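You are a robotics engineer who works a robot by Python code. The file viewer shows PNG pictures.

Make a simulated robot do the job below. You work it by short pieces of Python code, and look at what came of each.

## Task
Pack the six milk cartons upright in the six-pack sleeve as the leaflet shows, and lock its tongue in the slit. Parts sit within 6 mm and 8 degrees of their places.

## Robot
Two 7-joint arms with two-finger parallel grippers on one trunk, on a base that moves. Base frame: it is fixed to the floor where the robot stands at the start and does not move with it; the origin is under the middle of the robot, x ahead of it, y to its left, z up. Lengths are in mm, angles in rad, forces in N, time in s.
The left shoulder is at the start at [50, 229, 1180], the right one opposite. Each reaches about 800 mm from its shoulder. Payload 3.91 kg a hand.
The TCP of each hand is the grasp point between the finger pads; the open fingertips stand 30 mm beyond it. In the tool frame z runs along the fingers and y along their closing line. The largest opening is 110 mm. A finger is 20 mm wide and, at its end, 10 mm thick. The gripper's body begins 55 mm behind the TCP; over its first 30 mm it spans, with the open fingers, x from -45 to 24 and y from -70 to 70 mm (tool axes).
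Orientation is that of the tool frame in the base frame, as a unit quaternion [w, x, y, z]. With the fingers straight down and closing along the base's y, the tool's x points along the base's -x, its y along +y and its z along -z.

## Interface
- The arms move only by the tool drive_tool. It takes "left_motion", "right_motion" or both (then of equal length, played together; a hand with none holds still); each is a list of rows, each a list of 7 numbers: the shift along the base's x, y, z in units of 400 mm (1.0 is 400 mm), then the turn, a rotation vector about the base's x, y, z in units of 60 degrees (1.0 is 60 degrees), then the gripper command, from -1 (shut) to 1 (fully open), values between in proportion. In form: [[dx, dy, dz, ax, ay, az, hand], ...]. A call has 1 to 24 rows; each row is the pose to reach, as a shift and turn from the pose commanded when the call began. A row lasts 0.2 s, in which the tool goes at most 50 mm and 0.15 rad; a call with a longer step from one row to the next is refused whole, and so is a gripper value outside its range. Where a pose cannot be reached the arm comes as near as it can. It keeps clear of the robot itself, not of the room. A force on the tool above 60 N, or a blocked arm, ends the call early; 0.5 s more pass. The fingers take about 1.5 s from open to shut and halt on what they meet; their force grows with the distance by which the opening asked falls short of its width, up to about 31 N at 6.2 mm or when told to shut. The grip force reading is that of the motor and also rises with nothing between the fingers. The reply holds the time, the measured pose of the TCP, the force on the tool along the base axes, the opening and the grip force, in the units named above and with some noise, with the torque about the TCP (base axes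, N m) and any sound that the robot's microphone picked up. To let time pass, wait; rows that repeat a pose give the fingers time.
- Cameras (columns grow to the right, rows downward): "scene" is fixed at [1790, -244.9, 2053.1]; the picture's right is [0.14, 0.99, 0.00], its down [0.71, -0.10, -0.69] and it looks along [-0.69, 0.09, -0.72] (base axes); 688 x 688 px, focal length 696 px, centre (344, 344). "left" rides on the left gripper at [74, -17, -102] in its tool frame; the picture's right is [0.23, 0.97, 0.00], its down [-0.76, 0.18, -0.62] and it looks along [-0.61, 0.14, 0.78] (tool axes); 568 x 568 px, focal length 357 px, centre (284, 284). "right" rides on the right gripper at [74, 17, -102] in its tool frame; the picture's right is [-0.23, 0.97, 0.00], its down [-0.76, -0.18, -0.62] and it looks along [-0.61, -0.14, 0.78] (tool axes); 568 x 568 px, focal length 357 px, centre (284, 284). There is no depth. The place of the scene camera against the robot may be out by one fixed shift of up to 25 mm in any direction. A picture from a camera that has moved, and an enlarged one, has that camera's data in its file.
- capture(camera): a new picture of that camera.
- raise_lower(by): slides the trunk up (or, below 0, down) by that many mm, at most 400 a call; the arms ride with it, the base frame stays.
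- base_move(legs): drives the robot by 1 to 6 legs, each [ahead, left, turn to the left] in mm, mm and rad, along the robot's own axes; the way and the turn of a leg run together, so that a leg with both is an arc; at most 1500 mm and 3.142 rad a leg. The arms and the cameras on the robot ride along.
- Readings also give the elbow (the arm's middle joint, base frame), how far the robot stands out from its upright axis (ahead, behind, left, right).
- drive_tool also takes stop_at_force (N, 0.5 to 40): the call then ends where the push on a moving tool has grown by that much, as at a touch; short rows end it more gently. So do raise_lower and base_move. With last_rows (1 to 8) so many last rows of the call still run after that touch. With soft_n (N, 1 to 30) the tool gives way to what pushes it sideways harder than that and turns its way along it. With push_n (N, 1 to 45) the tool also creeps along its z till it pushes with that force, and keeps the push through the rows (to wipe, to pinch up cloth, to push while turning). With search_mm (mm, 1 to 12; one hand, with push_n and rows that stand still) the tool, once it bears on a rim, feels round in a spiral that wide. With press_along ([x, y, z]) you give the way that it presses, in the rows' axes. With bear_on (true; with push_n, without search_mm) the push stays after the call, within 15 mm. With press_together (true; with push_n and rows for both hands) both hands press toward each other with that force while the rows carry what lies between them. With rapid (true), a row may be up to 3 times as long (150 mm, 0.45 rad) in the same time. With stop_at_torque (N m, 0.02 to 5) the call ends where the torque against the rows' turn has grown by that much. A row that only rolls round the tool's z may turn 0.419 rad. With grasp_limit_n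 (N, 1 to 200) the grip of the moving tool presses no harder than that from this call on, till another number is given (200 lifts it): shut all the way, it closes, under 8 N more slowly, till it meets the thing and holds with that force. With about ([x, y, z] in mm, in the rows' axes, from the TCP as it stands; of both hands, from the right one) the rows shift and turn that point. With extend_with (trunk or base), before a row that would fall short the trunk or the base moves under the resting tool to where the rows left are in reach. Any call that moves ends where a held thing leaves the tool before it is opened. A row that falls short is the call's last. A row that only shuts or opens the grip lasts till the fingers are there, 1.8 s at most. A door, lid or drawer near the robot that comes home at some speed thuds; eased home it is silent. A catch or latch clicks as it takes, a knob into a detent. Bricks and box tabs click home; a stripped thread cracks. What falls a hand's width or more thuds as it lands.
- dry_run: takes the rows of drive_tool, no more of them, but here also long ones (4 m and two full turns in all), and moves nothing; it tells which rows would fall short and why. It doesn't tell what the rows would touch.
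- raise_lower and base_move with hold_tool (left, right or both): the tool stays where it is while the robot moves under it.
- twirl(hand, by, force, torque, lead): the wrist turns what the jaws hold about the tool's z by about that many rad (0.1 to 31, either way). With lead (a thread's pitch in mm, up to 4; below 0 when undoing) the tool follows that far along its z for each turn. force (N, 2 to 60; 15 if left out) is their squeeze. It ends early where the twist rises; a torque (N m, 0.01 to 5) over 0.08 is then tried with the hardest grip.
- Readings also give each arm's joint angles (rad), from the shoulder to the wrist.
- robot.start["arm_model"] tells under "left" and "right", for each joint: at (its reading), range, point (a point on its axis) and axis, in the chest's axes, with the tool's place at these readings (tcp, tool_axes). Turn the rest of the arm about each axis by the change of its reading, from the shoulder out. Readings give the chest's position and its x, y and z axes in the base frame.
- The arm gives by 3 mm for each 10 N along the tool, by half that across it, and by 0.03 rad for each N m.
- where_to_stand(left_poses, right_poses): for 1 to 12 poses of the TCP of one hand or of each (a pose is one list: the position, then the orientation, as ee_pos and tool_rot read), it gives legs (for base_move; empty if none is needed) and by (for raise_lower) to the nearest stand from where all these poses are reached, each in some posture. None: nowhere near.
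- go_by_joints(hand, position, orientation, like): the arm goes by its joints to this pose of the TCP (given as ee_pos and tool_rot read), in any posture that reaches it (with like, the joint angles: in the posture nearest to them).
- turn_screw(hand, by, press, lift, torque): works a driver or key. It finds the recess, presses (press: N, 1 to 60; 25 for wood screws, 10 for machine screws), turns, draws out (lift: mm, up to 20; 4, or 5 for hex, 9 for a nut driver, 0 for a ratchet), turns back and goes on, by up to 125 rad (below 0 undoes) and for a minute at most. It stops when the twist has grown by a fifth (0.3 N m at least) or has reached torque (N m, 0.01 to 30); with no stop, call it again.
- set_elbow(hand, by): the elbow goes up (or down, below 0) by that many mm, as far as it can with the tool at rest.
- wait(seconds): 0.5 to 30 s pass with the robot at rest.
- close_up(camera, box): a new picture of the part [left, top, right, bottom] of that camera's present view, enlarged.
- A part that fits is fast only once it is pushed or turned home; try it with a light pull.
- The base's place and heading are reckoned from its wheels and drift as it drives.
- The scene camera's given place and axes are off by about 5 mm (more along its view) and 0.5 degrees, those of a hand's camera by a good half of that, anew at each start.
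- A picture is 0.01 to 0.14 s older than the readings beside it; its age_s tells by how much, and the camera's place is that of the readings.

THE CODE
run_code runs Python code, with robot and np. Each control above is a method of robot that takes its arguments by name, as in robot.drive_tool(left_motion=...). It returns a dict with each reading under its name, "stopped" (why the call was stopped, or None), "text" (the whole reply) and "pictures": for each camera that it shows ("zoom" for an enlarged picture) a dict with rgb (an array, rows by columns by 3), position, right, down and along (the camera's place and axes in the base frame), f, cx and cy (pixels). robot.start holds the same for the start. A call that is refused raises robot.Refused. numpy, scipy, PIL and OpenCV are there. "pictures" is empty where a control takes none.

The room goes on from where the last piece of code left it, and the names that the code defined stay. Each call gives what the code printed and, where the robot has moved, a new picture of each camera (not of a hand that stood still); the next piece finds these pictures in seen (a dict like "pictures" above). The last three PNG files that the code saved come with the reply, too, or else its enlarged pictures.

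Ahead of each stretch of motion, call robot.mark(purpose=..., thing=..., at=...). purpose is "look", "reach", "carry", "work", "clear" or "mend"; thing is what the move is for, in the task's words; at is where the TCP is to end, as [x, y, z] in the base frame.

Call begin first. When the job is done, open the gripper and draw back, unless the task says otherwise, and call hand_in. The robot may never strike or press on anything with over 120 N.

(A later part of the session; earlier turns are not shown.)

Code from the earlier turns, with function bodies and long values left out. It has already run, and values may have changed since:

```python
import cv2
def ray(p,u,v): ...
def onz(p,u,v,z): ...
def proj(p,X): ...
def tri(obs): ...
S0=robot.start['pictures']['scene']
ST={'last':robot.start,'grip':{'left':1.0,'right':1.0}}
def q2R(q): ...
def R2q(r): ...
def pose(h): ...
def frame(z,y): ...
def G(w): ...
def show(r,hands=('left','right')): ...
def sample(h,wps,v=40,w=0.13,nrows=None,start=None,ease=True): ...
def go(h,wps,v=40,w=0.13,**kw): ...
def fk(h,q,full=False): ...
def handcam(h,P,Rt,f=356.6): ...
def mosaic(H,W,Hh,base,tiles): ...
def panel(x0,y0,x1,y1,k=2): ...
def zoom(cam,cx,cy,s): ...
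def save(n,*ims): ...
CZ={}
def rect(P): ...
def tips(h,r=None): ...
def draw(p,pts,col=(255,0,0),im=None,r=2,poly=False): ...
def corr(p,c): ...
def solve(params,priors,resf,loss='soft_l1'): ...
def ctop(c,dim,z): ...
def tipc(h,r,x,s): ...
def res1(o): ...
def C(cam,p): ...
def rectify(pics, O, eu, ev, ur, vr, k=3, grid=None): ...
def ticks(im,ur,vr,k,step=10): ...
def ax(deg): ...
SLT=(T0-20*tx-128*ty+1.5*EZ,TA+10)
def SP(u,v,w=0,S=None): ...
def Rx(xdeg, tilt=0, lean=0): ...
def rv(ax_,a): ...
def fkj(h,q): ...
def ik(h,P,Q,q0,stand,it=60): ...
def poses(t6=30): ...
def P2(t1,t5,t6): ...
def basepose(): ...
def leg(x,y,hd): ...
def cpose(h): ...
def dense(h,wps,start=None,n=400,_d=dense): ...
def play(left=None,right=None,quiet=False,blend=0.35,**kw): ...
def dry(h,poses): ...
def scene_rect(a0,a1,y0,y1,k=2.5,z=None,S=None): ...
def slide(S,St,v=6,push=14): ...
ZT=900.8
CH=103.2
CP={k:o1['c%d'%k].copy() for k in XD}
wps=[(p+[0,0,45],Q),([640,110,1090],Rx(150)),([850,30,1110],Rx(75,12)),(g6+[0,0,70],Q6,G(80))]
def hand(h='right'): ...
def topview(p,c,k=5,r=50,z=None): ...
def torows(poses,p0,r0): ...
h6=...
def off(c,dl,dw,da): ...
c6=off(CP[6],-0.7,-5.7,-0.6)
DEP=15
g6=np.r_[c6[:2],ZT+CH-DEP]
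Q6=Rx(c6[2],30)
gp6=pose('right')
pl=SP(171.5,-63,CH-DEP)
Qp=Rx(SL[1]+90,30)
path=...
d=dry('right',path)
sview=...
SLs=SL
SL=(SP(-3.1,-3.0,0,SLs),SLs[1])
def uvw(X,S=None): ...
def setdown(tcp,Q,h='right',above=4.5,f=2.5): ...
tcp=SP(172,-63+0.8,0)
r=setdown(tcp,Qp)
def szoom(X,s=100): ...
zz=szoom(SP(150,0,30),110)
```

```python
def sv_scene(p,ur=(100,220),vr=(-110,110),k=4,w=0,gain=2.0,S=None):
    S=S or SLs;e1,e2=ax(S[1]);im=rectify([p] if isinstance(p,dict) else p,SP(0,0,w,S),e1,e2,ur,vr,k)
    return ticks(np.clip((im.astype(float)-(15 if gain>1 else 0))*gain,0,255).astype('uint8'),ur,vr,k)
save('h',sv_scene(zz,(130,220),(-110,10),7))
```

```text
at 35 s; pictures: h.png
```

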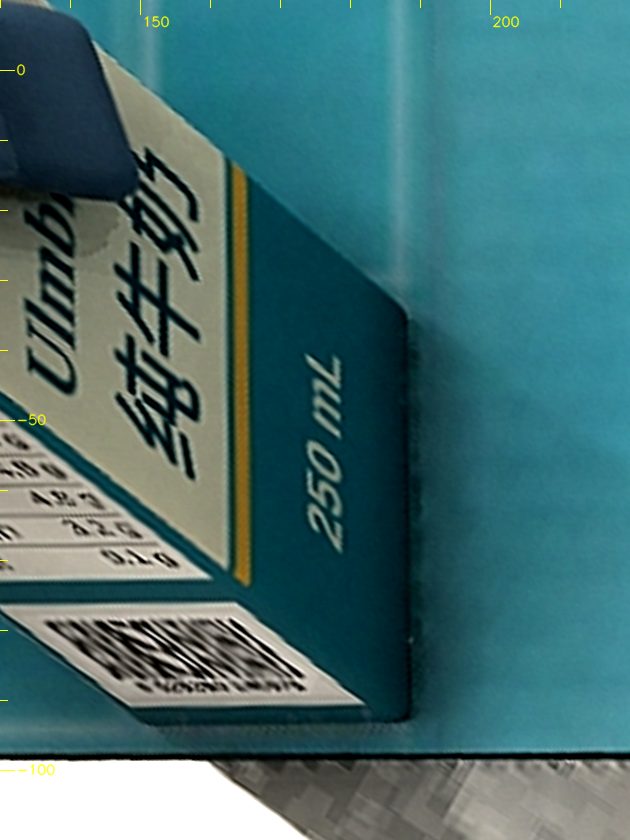

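```python
def toprect(p,c,z,ur,vr,k=5):
    e1,e2=ax(c[2]);return cv2.cvtColor(rectify([p],np.r_[c[:2],z],e1,e2,ur,vr,k),cv2.COLOR_RGB2GRAY).astype('f')
def hpf(g):
    g=np.log(g+25);return cv2.GaussianBlur(g,(0,0),1.5)-cv2.GaussianBlur(g,(0,0),12)
ct=off(CP[6],-1.15,-5.75,-0.6)
TPL=hpf(toprect(h6,ct,ZT+CH,(-45,45),(-35,35)))[(35-17)*5:(35+17)*5,(45-29)*5:(45+29)*5]
def findtop(p,c,z=None,rng=12,part=None,da=4):
    z=ZT+CH if z is None else z;best=None
    for fl in(0,180):
        sc=[]
        for a in np.arange(-da,da+.1,.5):
            cc=np.r_[c[:2],c[2]+fl+a];I=hpf(toprect(p,cc,z,(-29-rng,29+rng),(-17-rng,17+rng)))
            T=TPL;x0=0
            if part is not None:
                lo,hi=part if fl==0 else (-part[1],-part[0]);x0=int((lo+29)*5);x1=int((hi+29)*5);T=TPL[:,x0:x1];I=I[:,x0:I.shape[1]-(TPL.shape[1]-x1)]
            M=cv2.matchTemplate(I,T,cv2.TM_CCOEFF_NORMED);_,m,_,l=cv2.minMaxLoc(M)
            if best is None or m>best[0]: best=(m,off(cc,l[0]/5-rng,rng-l[1]/5,-fl))
    return best
print(findtop(h6,CP[6]),ct,findtop(C('scene',CZ[6]),CP[6]),CP[6])
for k in range(1,6):
    m,c=findtop(C('scene',CZ[k]),CP[k]);print(k,round(m,2),c,CP[k]);CP[k]=c
def reach(k,via=(),dep=DEP,d=(-1,-4.5),hover=62,first=50):
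    p,Q=cpose('right');g=np.r_[CP[k][:2]+d,ZT+CH-dep];Qk=Rx(CP[k][2])
    path=sample('right',[(p+[0,0,first],Q)]+list(via)+[(g+[0,0,hover],Qk,G(76))],v=40,w=0.14)
    dd=dry('right',path);print(len(path),dd);assert 'every' in dd
    robot.mark(purpose='reach',thing='milk carton',at=list(map(float,g)))
    play(right=path);hh=hand();m,c=findtop(hh,np.r_[g[:2],CP[k][2]]);print('found',round(m,2),c,c-CP[k]);save('h',topview(hh,c));return c
def release(w=60):
    p,Q=cpose('right');robot.mark(purpose='clear',thing='milk carton',at=list(map(float,p+[0,0,50])))
    return play(right=[(p,Q,G(w))],quiet=True)
release()
c5=reach(5,via=[([800,-40,1075],Rx(124,12))],first=58)
```

```text
(0.9943564534187317, array([1099.5,  -40.2,    5.8])) [1099.5  -40.2    6.2] (0.9023288488388062, array([1100.3,  -34.3,    6.3])) [1099.9  -34.3    6.8]
1 0.89 [ 591.4 -183.    63.4] [ 592.1 -182.5   64.4]
2 0.91 [ 749.  -144.2   16. ] [ 748.6 -144.3   16. ]
3 0.91 [ 876.9 -107.3  121.6] [ 877.1 -107.2  121.6]
4 0.9 [ 911.  -258.    93.9] [ 911.2 -258.    93.9]
5 0.9 [ 994.5 -199.1  -42.1] [ 994.6 -198.9  -42.1]
30 every row is in reach
right err [-0.3  2.5 -0.2] [-0.21, 0.08, 0.13]
t 43.0 stopped None
right [ 993.2 -201.1 1050.8] F [-0.7  0.  -0.8] w 75.9 gf 0.1 j [0.89, 1.61, -0.96, 0.8, -1.51, 1.55, 0.94]
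found 0.88 [ 992.4 -205.3  -42.6] [-2.1 -6.2 -0.5]
at 43 s; pictures: scene, right, h.png
```

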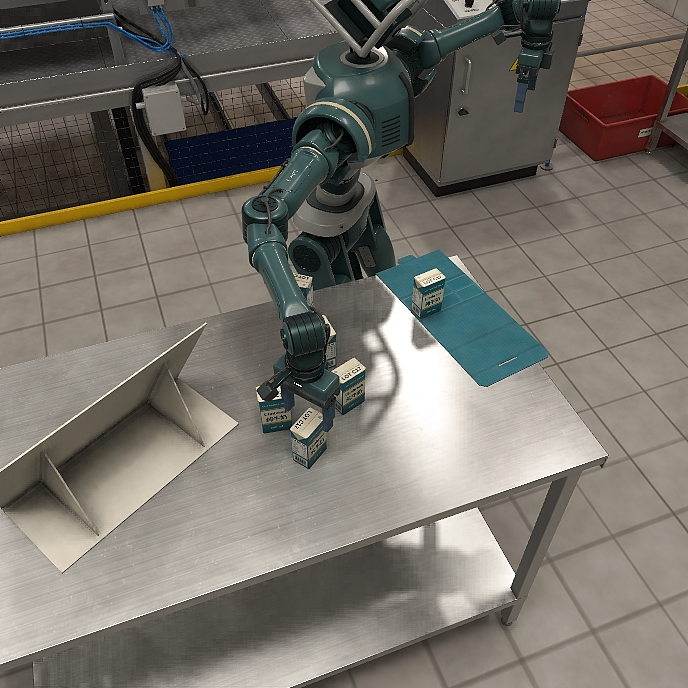

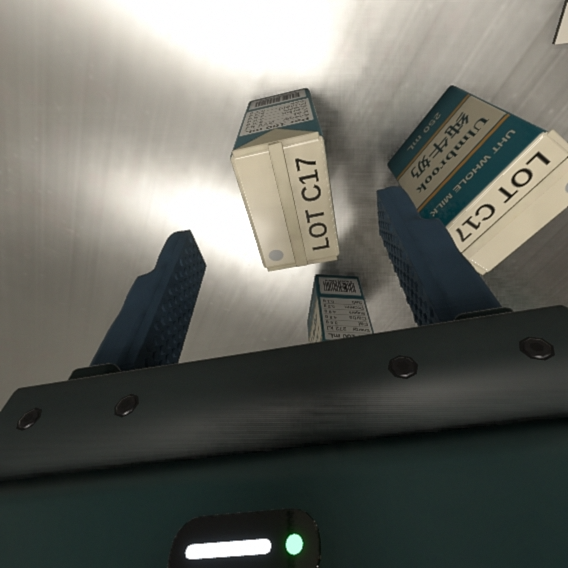

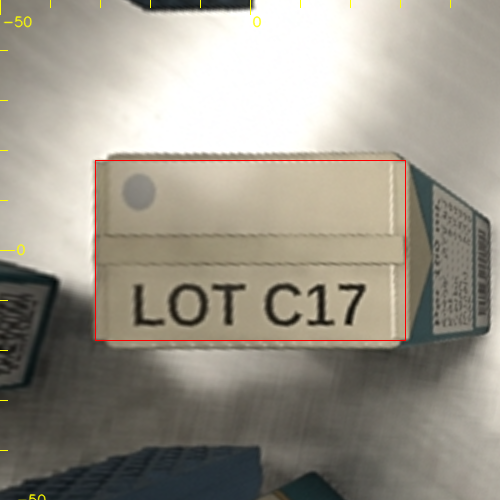

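```python
for k in CP: CP[k][2]=(CP[k][2]-0)%180
def grasp(c,dep=DEP):
    ST['cmd']['right']=(0.5*(pose('right')[0]+cpose('right')[0]),cpose('right')[1])
    g=np.r_[c[:2],ZT+CH-dep];Qk=Rx(c[2]);p,_=cpose('right')
    path=sample('right',[(np.r_[g[:2],(g[2]+p[2])/2],Qk,G(68)),(g,Qk,G(58))],v=22)+[(g,Qk,G(58)),(g,Qk,-1)]
    r=play(right=path,grasp_limit_n=20);assert 36<r['right_width']<42
    return g,Qk,pose('right')
def carry(wps,at,v=40,w=0.14):
    path=sample('right',wps,v=v,w=w);d=dry('right',path);print(len(path),d);assert 'every' in d
    robot.mark(purpose='carry',thing='milk carton',at=list(map(float,at)));return play(right=path)
def heldview(dep):
    hp=hand();zt_=pose('right')[0][2]+dep
    save('h',sview(hp),sview(hp,w=CH,gain=1),sview(hp,w=zt_-SL[0][2],gain=1));print('tcp',uvw(pose('right')[0]));return hp
g,Qk,gp=grasp(c5)
pl=SP(172,0,CH-DEP);Qp=Rx(SL[1]+90)
r=carry([(g+[0,0,45],Qk),(g+[-25,45,118],Rx(-20)),([800,70,1112],Rx(55)),(SP(185,16,CH-DEP+60),Rx(SL[1]+84)),(SP(172,6,CH-DEP+16),Qp)],pl)
hp=heldview(ZT+CH-gp[0][2])
save('z',szoom(SP(150,0,30),110))
```

```text
right err [-0.  -1.5 -0.6] [-0.07, 0.15, 0.12]
t 45.1 stopped None
right [ 992.4 -206.8  988.4] F [ 0.   0.9 -0.5] w 39.9 gf 18.0 j [0.78, 1.58, -1.09, 0.76, -1.34, 1.36, 0.91]
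23 every row is in reach
right err [-0.4 -2.3 -2.2] [-0.06, -0.09, 0.13]
t 50.1 stopped None
right [ 601.1  174.1 1004.3] F [-0.2  0.4 -2.7] w 39.9 gf 17.8 j [1.04, 1.04, -1.14, 2.19, -1.8, 1.69, 0.12]
tcp [170.8   4.  102. ]
at 50 s; pictures: scene, right, h.png, z.png
```

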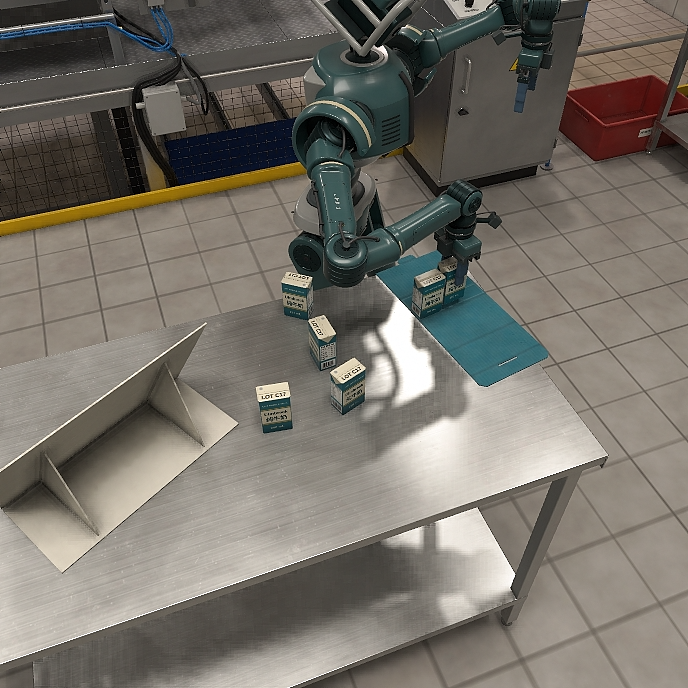

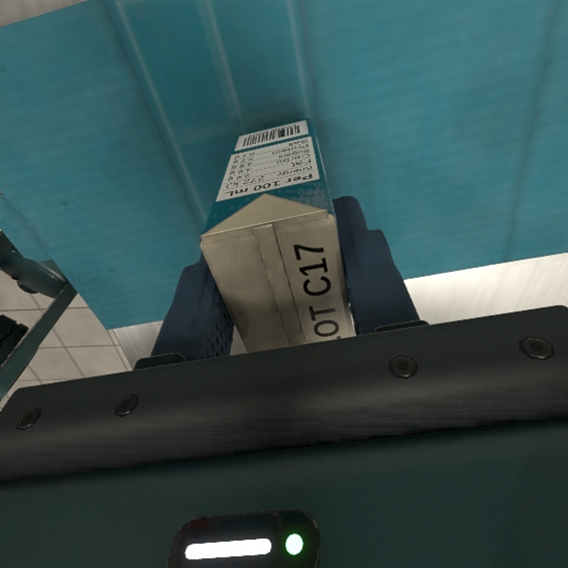

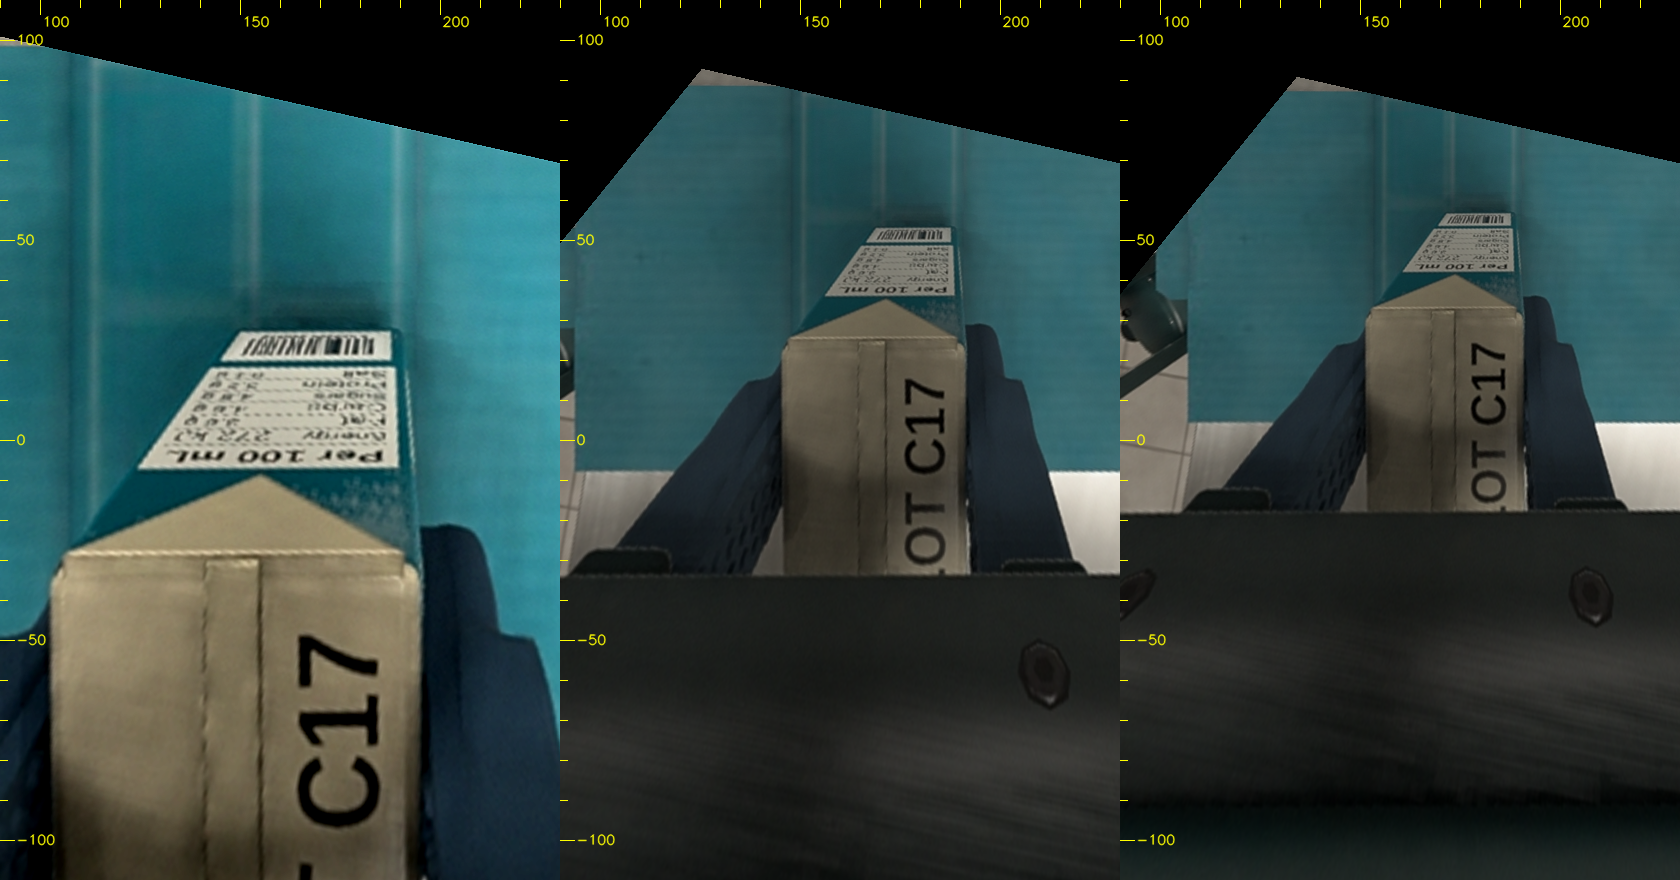

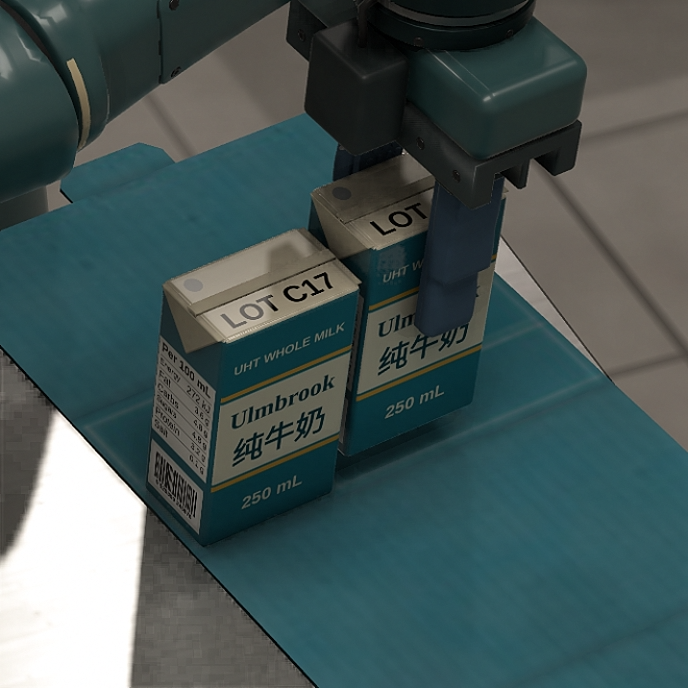

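```python
SLs=(SP(-2.1,-1.5,0,SLs),SLs[1])
zz=szoom(SP(150,0,50),100)
def sfind(u,v,z=None,part=None,zz_=None):
    m,c=findtop(zz_ or zz,np.r_[SP(u,v,0,SLs)[:2],SLs[1]+90],z=z or SLs[0][2]+CH,part=part);q=uvw(np.r_[c[:2],0],SLs)
    return round(m,2),round(q[0],1),round(q[1],1),round(c[2]-SLs[1]-90,1)
print(sfind(172,-63),sfind(172,2,z=pose('right')[0][2]+ZT+CH-gp[0][2],part=(-29,0)))
save('h',sv_scene(zz,k=4),sv_scene(zz,w=CH,gain=1))
```

```text
(0.67, np.float64(172.2), np.float64(-62.4), np.float64(0.5)) (0.96, np.float64(170.4), np.float64(2.4), np.float64(0.5))
at 50 s; pictures: h.png
```

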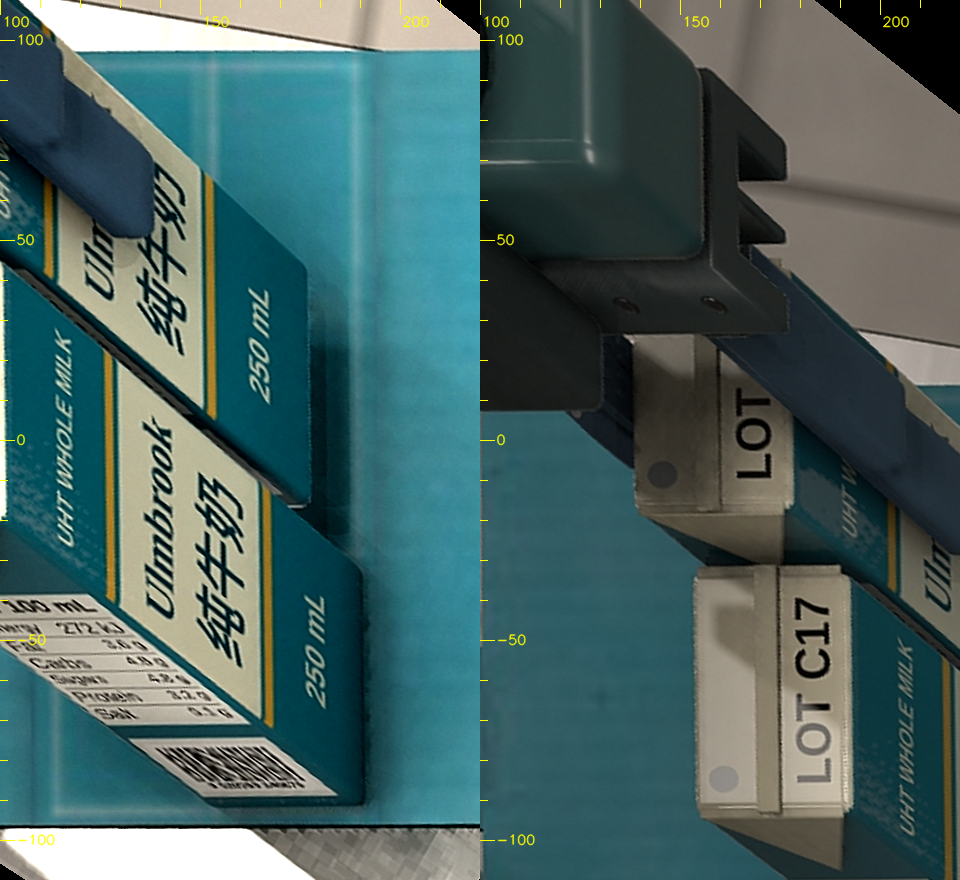

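```python
def setdown(tcp,Q,h='right',above=3.5,f=2.5):
    ST['cmd'][h]=(0.7*pose(h)[0]+0.3*cpose(h)[0],cpose(h)[1]);g=ST['grip'][h]
    path=sample(h,[(tcp+[0,0,above],Q)],v=5,w=0.06,ease=False)+[(tcp+[0,0,dz],Q,g) for dz in(1.5,0,-1.5,-3,-5)]
    r=play(**{h:path},stop_at_force=f,quiet=True)
    print('down',uvw(pose(h)[0])-uvw(tcp),r['stopped'] and r['stopped'][:18],r[h+'_contact_force']);return r
tcp=SP(172.3,2.8,0);tcp[2]=gp[0][2]+1.5
r=setdown(tcp,Qp)
assert abs(pose('right')[0][2]-tcp[2])<2.5
release()
c4=reach(4,via=[([760,-30,1065],Rx(103))],d=(-2.3,-5.8),first=58)
zz=szoom(SP(150,0,50),100);print(sfind(172,-63),sfind(172,1));save('z',sv_scene(zz,k=4),sv_scene(zz,w=CH,gain=1))
```

```text
down [ 1.6 -0.2 -0.3] stopped in row 8 ( [0.5, -0.2, -3.0]
16 every row is in reach
right err [0.3 2.1 0.8] [0.08, -0.08, 0.19]
t 56.7 stopped None
right [ 909.  -261.7 1051.8] F [-0.7  0.2 -0.2] w 75.8 gf 0.0 j [1.06, 2.02, -1.4, 1.3, -1.28, 1.35, -1.37]
found 0.91 [ 908.7 -264.6   93.4] [-2.3 -6.6 -0.5]
(0.79, np.float64(172.2), np.float64(-62.4), np.float64(0.5)) (0.85, np.float64(173.4), np.float64(0.6), np.float64(0.5))
at 57 s; pictures: scene, right, h.png, z.png
```

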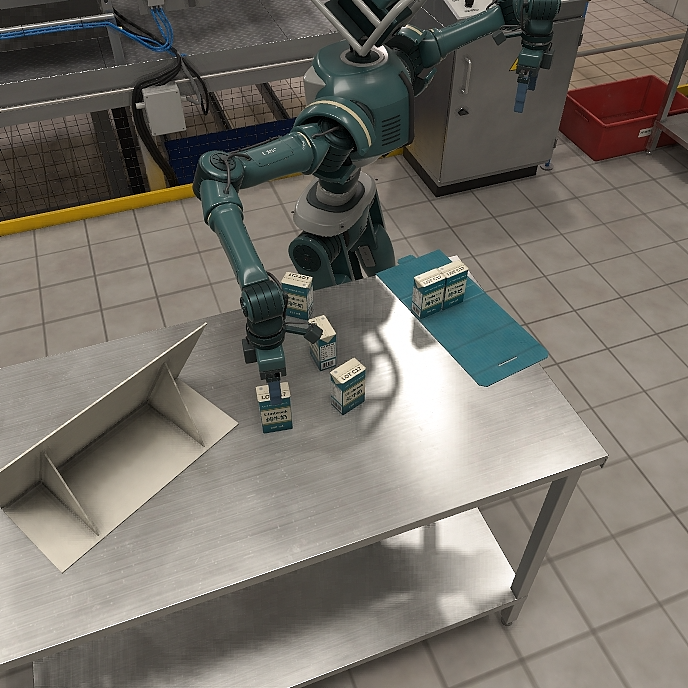

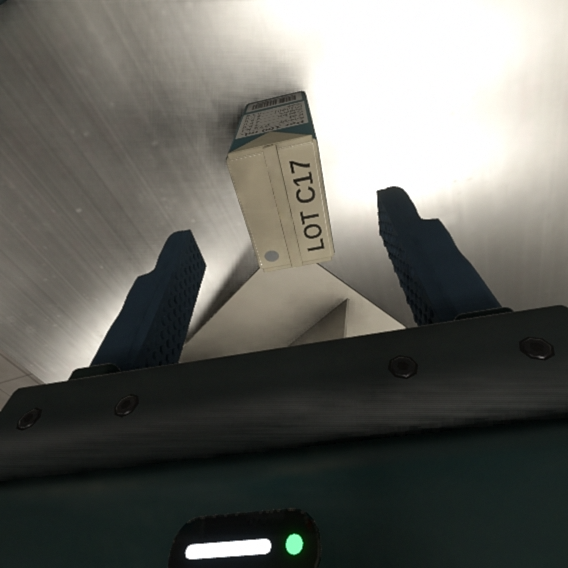

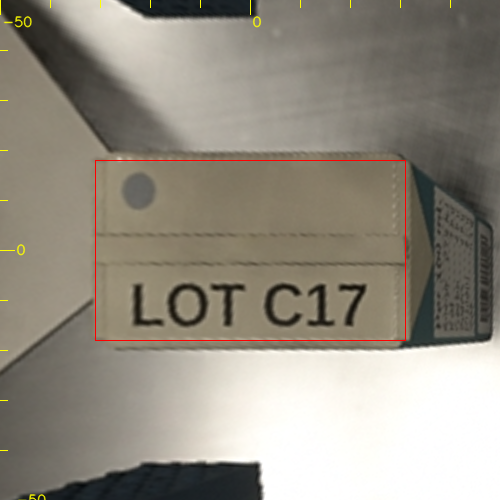

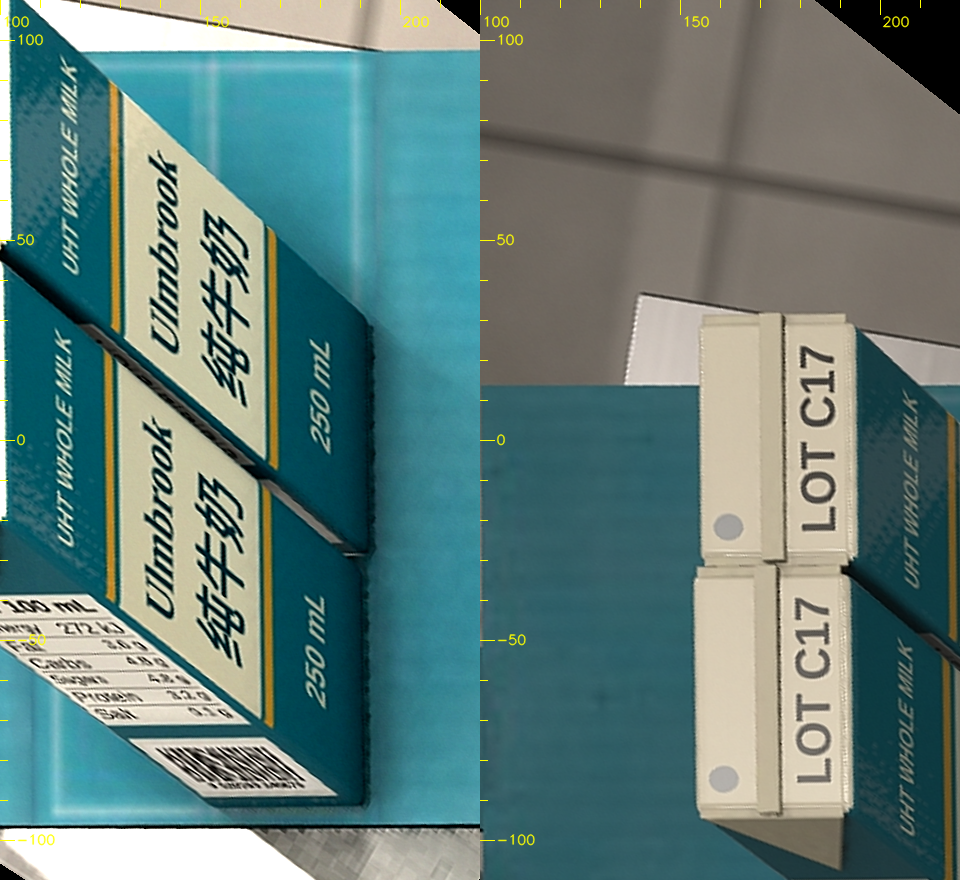

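```python
g,Qk,gp=grasp(c4)
pl=SP(171.5,64,CH-DEP)
r=carry([(g+[0,0,45],Qk),(g+[-18,55,122],Rx(97)),([770,90,1112],Rx(107)),(SP(205,72,CH-DEP+62),Qp),(SP(172,70,CH-DEP+16),Qp)],pl)
hp=heldview(ZT+CH-gp[0][2])
zz=szoom(SP(150,20,50),100);print(sfind(172,68,z=pose('right')[0][2]+ZT+CH-gp[0][2],part=(-29,0)));save('z',zz)
```

```text
right err [-1.4 -0.9  0.1] [0.16, 0.0, 0.12]
t 58.7 stopped None
right [ 907.3 -265.5  989.1] F [ 0.5  0.1 -1. ] w 40.0 gf 18.1 j [1.08, 1.96, -1.59, 1.26, -1.23, 1.18, -1.39]
21 every row is in reach
right err [-2.2 -2.1  0.4] [-0.16, -0.03, -0.29]
t 63.4 stopped None
right [ 575.4  233.7 1006.9] F [-0.3  0.3 -2.4] w 40.0 gf 17.5 j [1.17, 0.83, -1.23, 2.04, -1.8, 1.72, 0.2]
tcp [169.2  68.9 104.6]
(0.92, np.float64(169.4), np.float64(71.6), np.float64(-0.5))
at 63 s; pictures: scene, right, h.png, z.png
```

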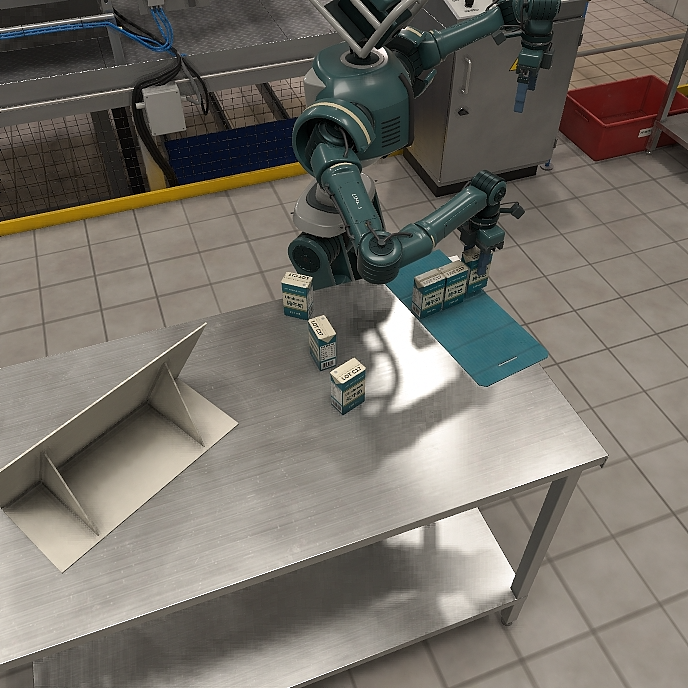

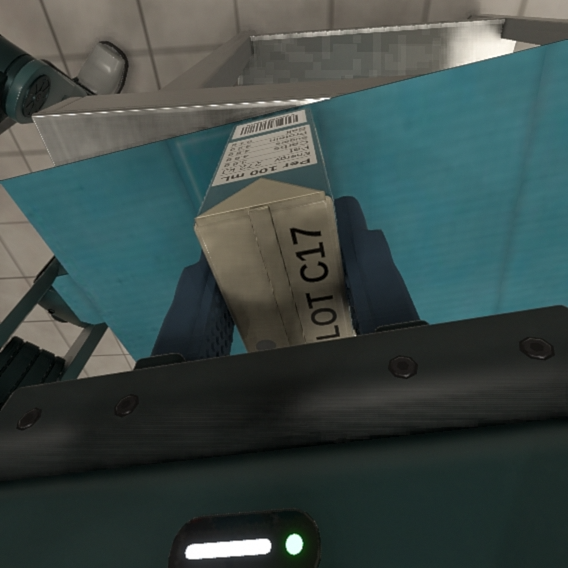

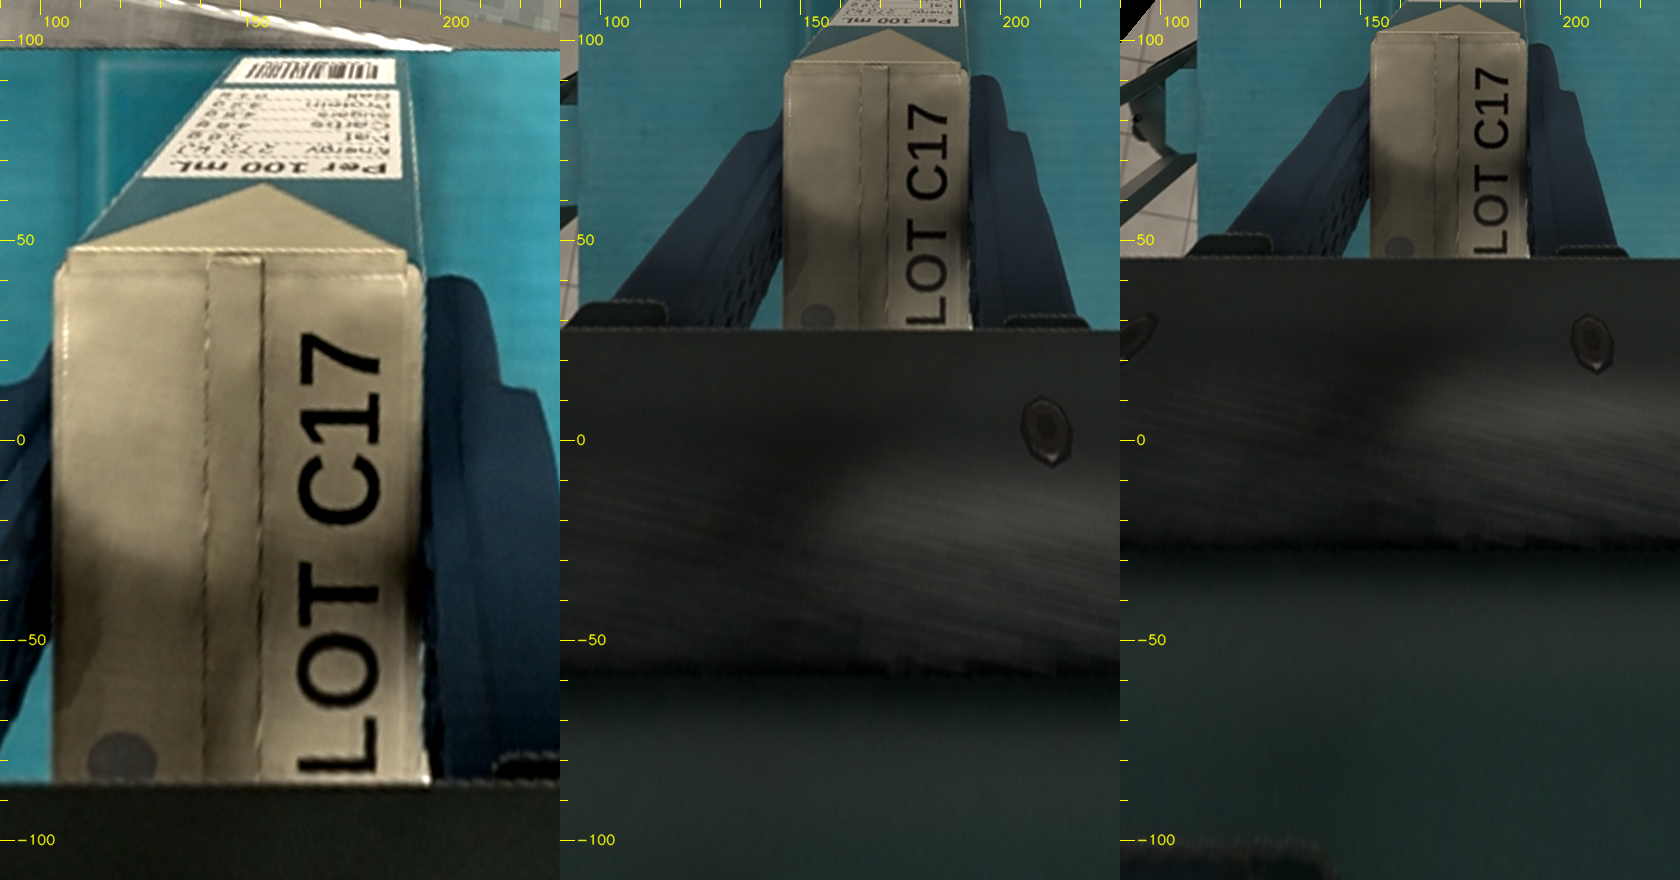

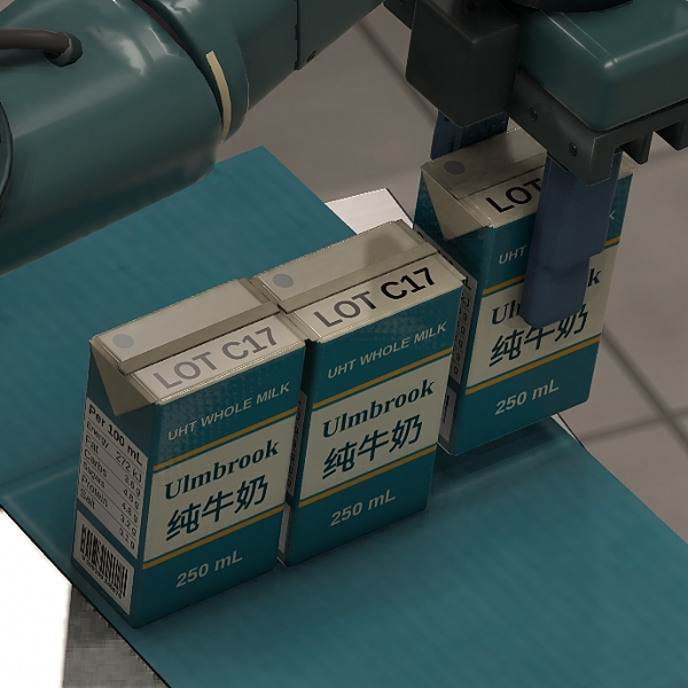

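```python
tcp=SP(171.0,61.8,0);tcp[2]=gp[0][2]+1.5
r=setdown(tcp,Qp)
assert abs(pose('right')[0][2]-tcp[2])<2.5
release()
def reach(k,xdeg,via=(),dep=DEP,d=(-1,-4.5),hover=62,first=58,op=96):
    p,Q=cpose('right');g=np.r_[CP[k][:2]+d,ZT+CH-dep];Qk=Rx(xdeg)
    path=sample('right',[(p+[0,0,first],Q)]+list(via)+[(g+[0,0,hover],Qk,G(op))],v=40,w=0.14)
    dd=dry('right',path);print(len(path),dd);assert 'every' in dd
    robot.mark(purpose='reach',thing='milk carton',at=list(map(float,g)))
    play(right=path);hh=hand();m,c=findtop(hh,np.r_[g[:2],CP[k][2]]);print('found',round(m,2),c,c-CP[k]);save('h',topview(hh,c));return c
c3=reach(3,CP[3][2]-90.5,via=[([700,90,1068],Rx(80),G(75))],d=(-1.5,-5))
zz=szoom(SP(150,0,50),100);print(sfind(172,-63),sfind(172,1),sfind(172,64));save('z',sv_scene(zz,k=4),sv_scene(zz,w=CH,gain=1))
```

```text
down [ 2.7 -0.3  0.8] stopped in row 7 ( [0.4, 0.5, -3.0]
15 every row is in reach
right err [-0.9 -1.8  1.2] [0.11, 0.03, 0.23]
t 69.9 stopped None
right [ 874.5 -114.1 1052.2] F [-0.1 -0.1 -0.3] w 95.8 gf 0.1 j [1.08, 1.9, -1.24, 1.63, -1.42, 1.43, 0.21]
found 0.92 [ 873.7 -111.9  121.1] [-3.1 -4.6 -0.5]
(0.8, np.float64(172.2), np.float64(-62.4), np.float64(0.5)) (0.85, np.float64(173.4), np.float64(0.6), np.float64(0.5)) (0.84, np.float64(172.4), np.float64(63.8), np.float64(-0.5))
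at 70 s; pictures: scene, right, h.png, z.png
```

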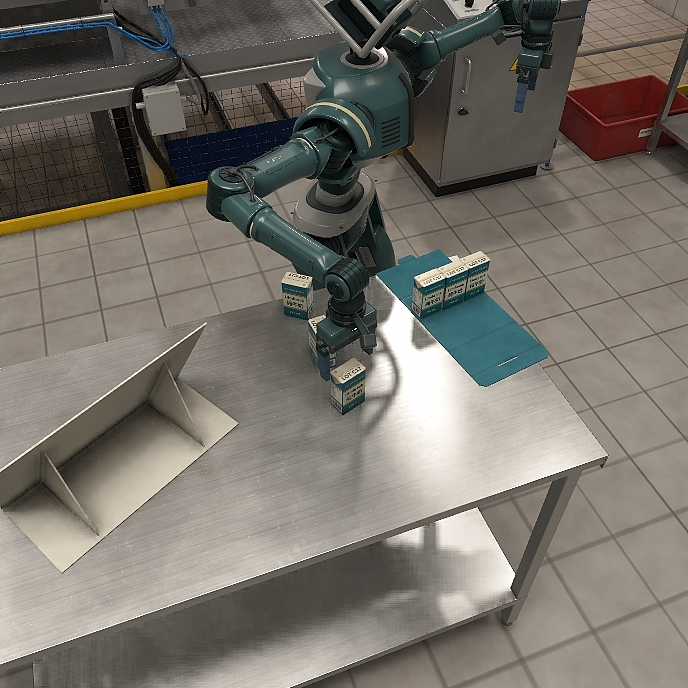

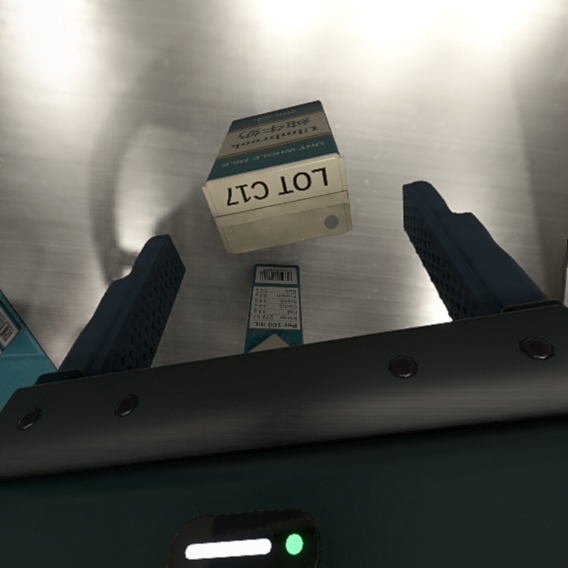

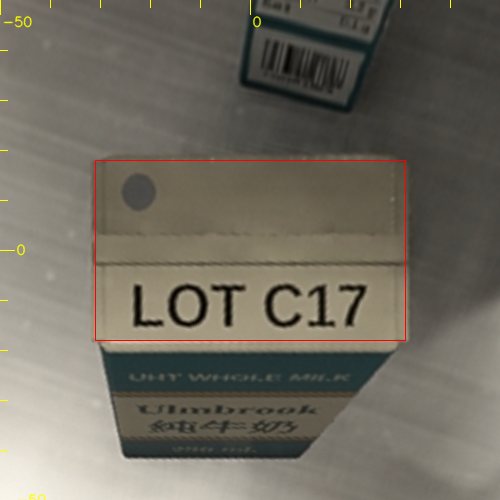

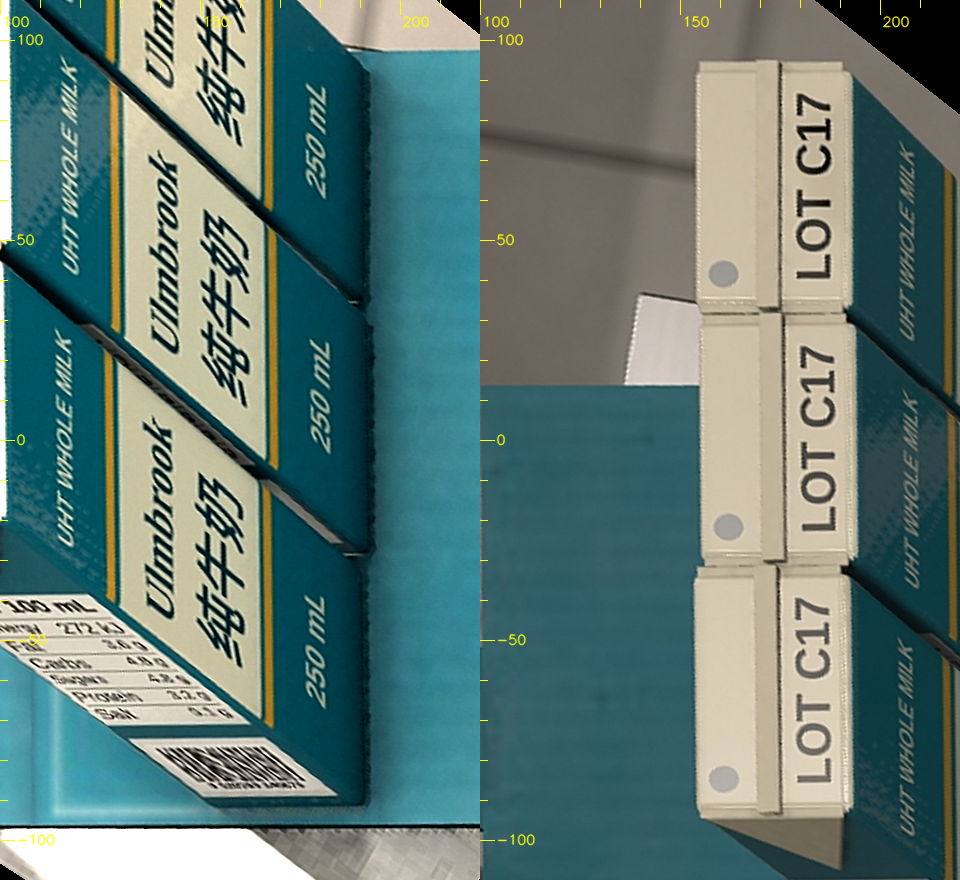

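```python
def graspN(c,xdeg,dep=DEP):
    ST['cmd']['right']=(0.5*(pose('right')[0]+cpose('right')[0]),cpose('right')[1])
    g=np.r_[c[:2],ZT+CH-dep];Qk=Rx(xdeg);p,_=cpose('right')
    path=sample('right',[(np.r_[g[:2],(g[2]+p[2])/2],Qk,G(88)),(g,Qk,G(80))],v=22)+[(g,Qk,G(80)),(g,Qk,-1)]
    r=play(right=path,grasp_limit_n=20);assert 57<r['right_width']<66
    return g,Qk,pose('right')
g,Qk,gp=graspN(c3,c3[2]-90)
Qn=Rx(SL[1]);pl=SP(132,65,CH-DEP)
r=carry([(g+[0,0,45],Qk),(g+[-70,50,118],Rx(29)),(SP(130,-10,CH-DEP+128),Rx(23)),(SP(114,62,CH-DEP+75),Qn),(SP(124,65,CH-DEP+16),Qn)],pl)
hp=heldview(ZT+CH-gp[0][2])
zz=szoom(SP(150,20,70),100);save('z',zz,sv_scene(zz,w=pose('right')[0][2]+ZT+CH-gp[0][2]-SLs[0][2],gain=1))
```

```text
right err [ 0.5  0.8 -1.9] [0.08, 0.14, -0.13]
t 71.9 stopped None
right [ 874.2 -111.1  987.1] F [ 0.1 -0.1  0.2] w 62.9 gf 18.5 j [1.01, 1.85, -1.37, 1.62, -1.43, 1.23, 0.22]
17 every row is in reach
right err [ 0.2  1.4 -2. ] [-0.07, -0.25, 0.26]
t 75.7 stopped None
right [ 535.1  214.6 1004.5] F [-0.4  0.  -3.4] w 62.9 gf 18.6 j [1.28, 0.83, -1.42, 2.17, -1.76, 1.64, 1.94]
tcp [124.7  66.2 102.2]
at 76 s; pictures: scene, right, h.png, z.png
```

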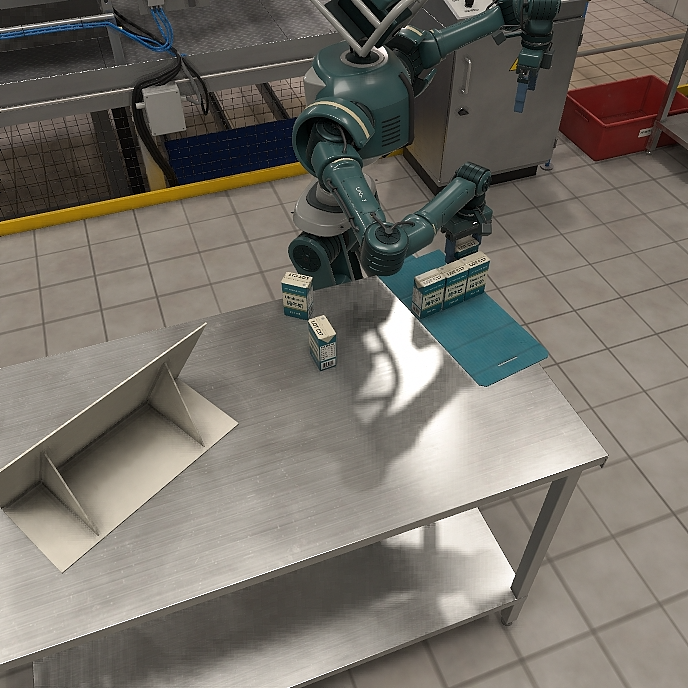

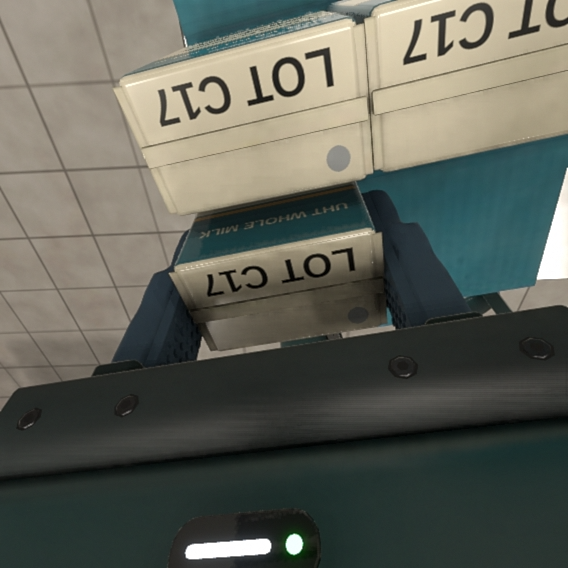

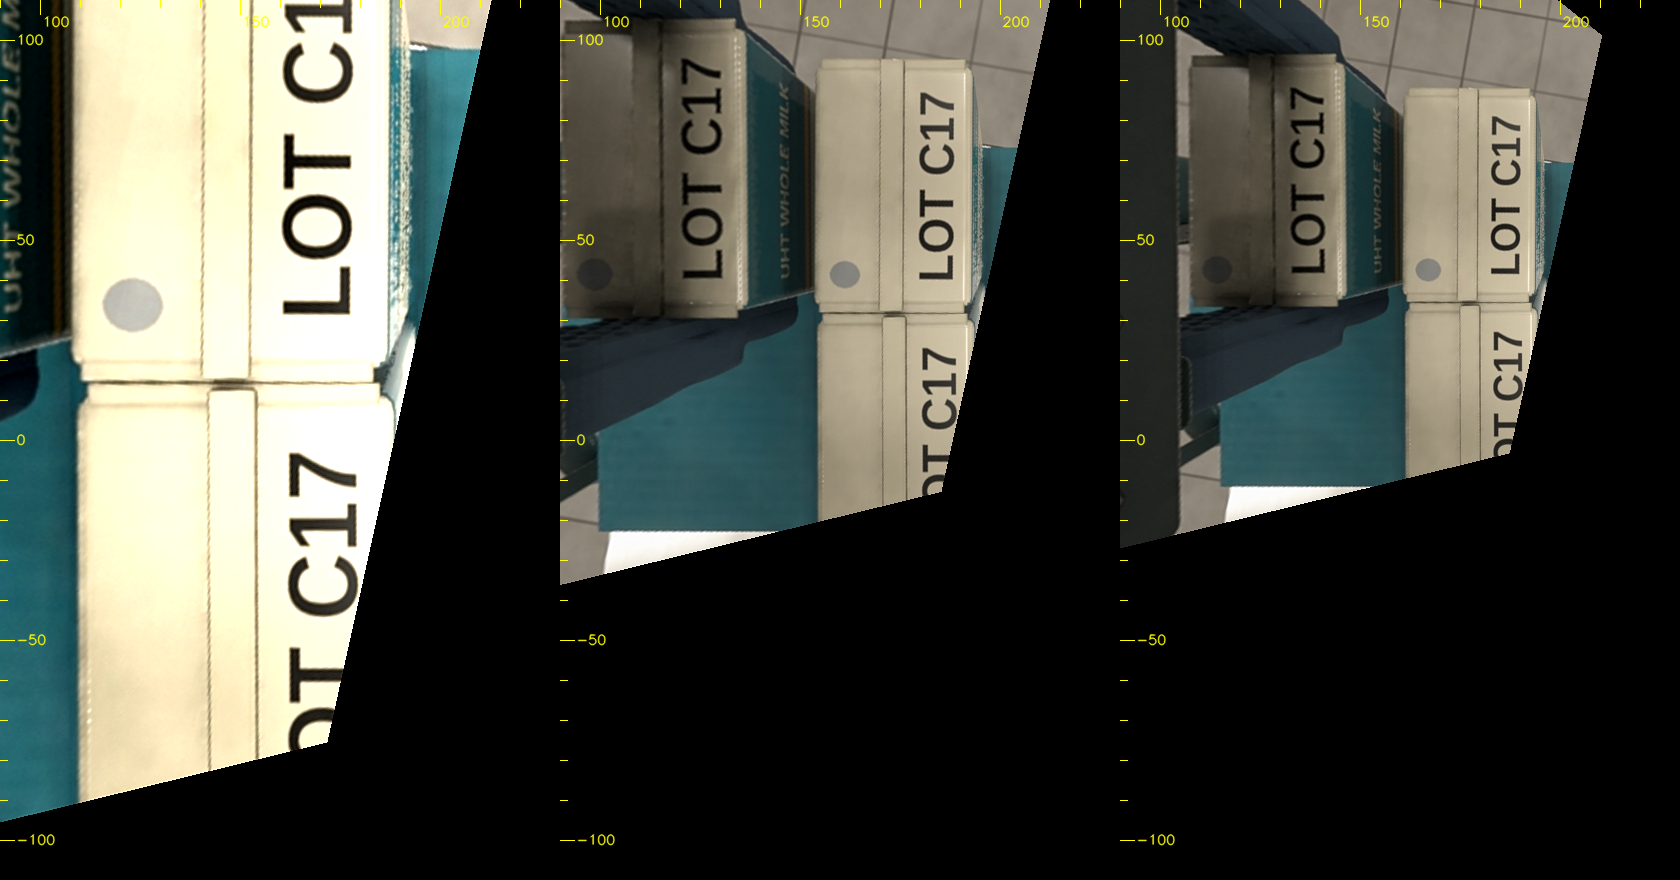

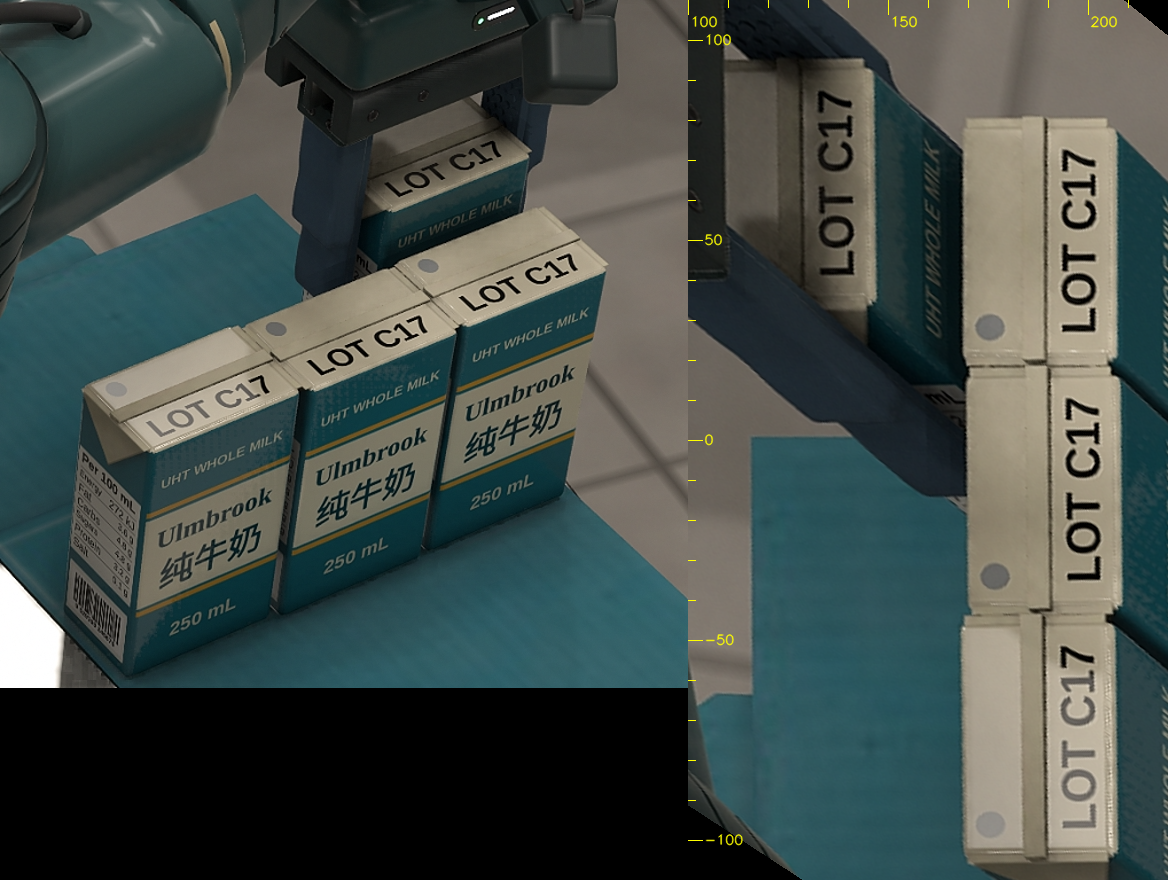

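```python
tcp=SP(124.7+5.2,66.2+1.2,0);tcp[2]=gp[0][2]+1.5
r=setdown(tcp,Qn)
def hfind(hp,u,v,z=None,part=None):
    m,c=findtop(hp,np.r_[SP(u,v,0)[:2],SL[1]+90],z=z or SL[0][2]+CH,part=part,rng=8);q=uvw(np.r_[c[:2],0])
    return round(float(m),2),round(float(q[0]),1),round(float(q[1]),1),round(float(c[2]-SL[1]-90),1)
hp=hand();print(hfind(hp,132,65),hfind(hp,172,64))
save('h',sview(hp,w=CH,gain=1,vr=(0,110),k=6))
```

```text
down [-0.3  0.9 -0.4] stopped in row 7 ( [-0.8, -0.3, -2.3]
(0.91, 130.4, 67.8, 0.0) (0.93, 172.8, 64.0, -0.5)
at 78 s; pictures: scene, right, h.png
```

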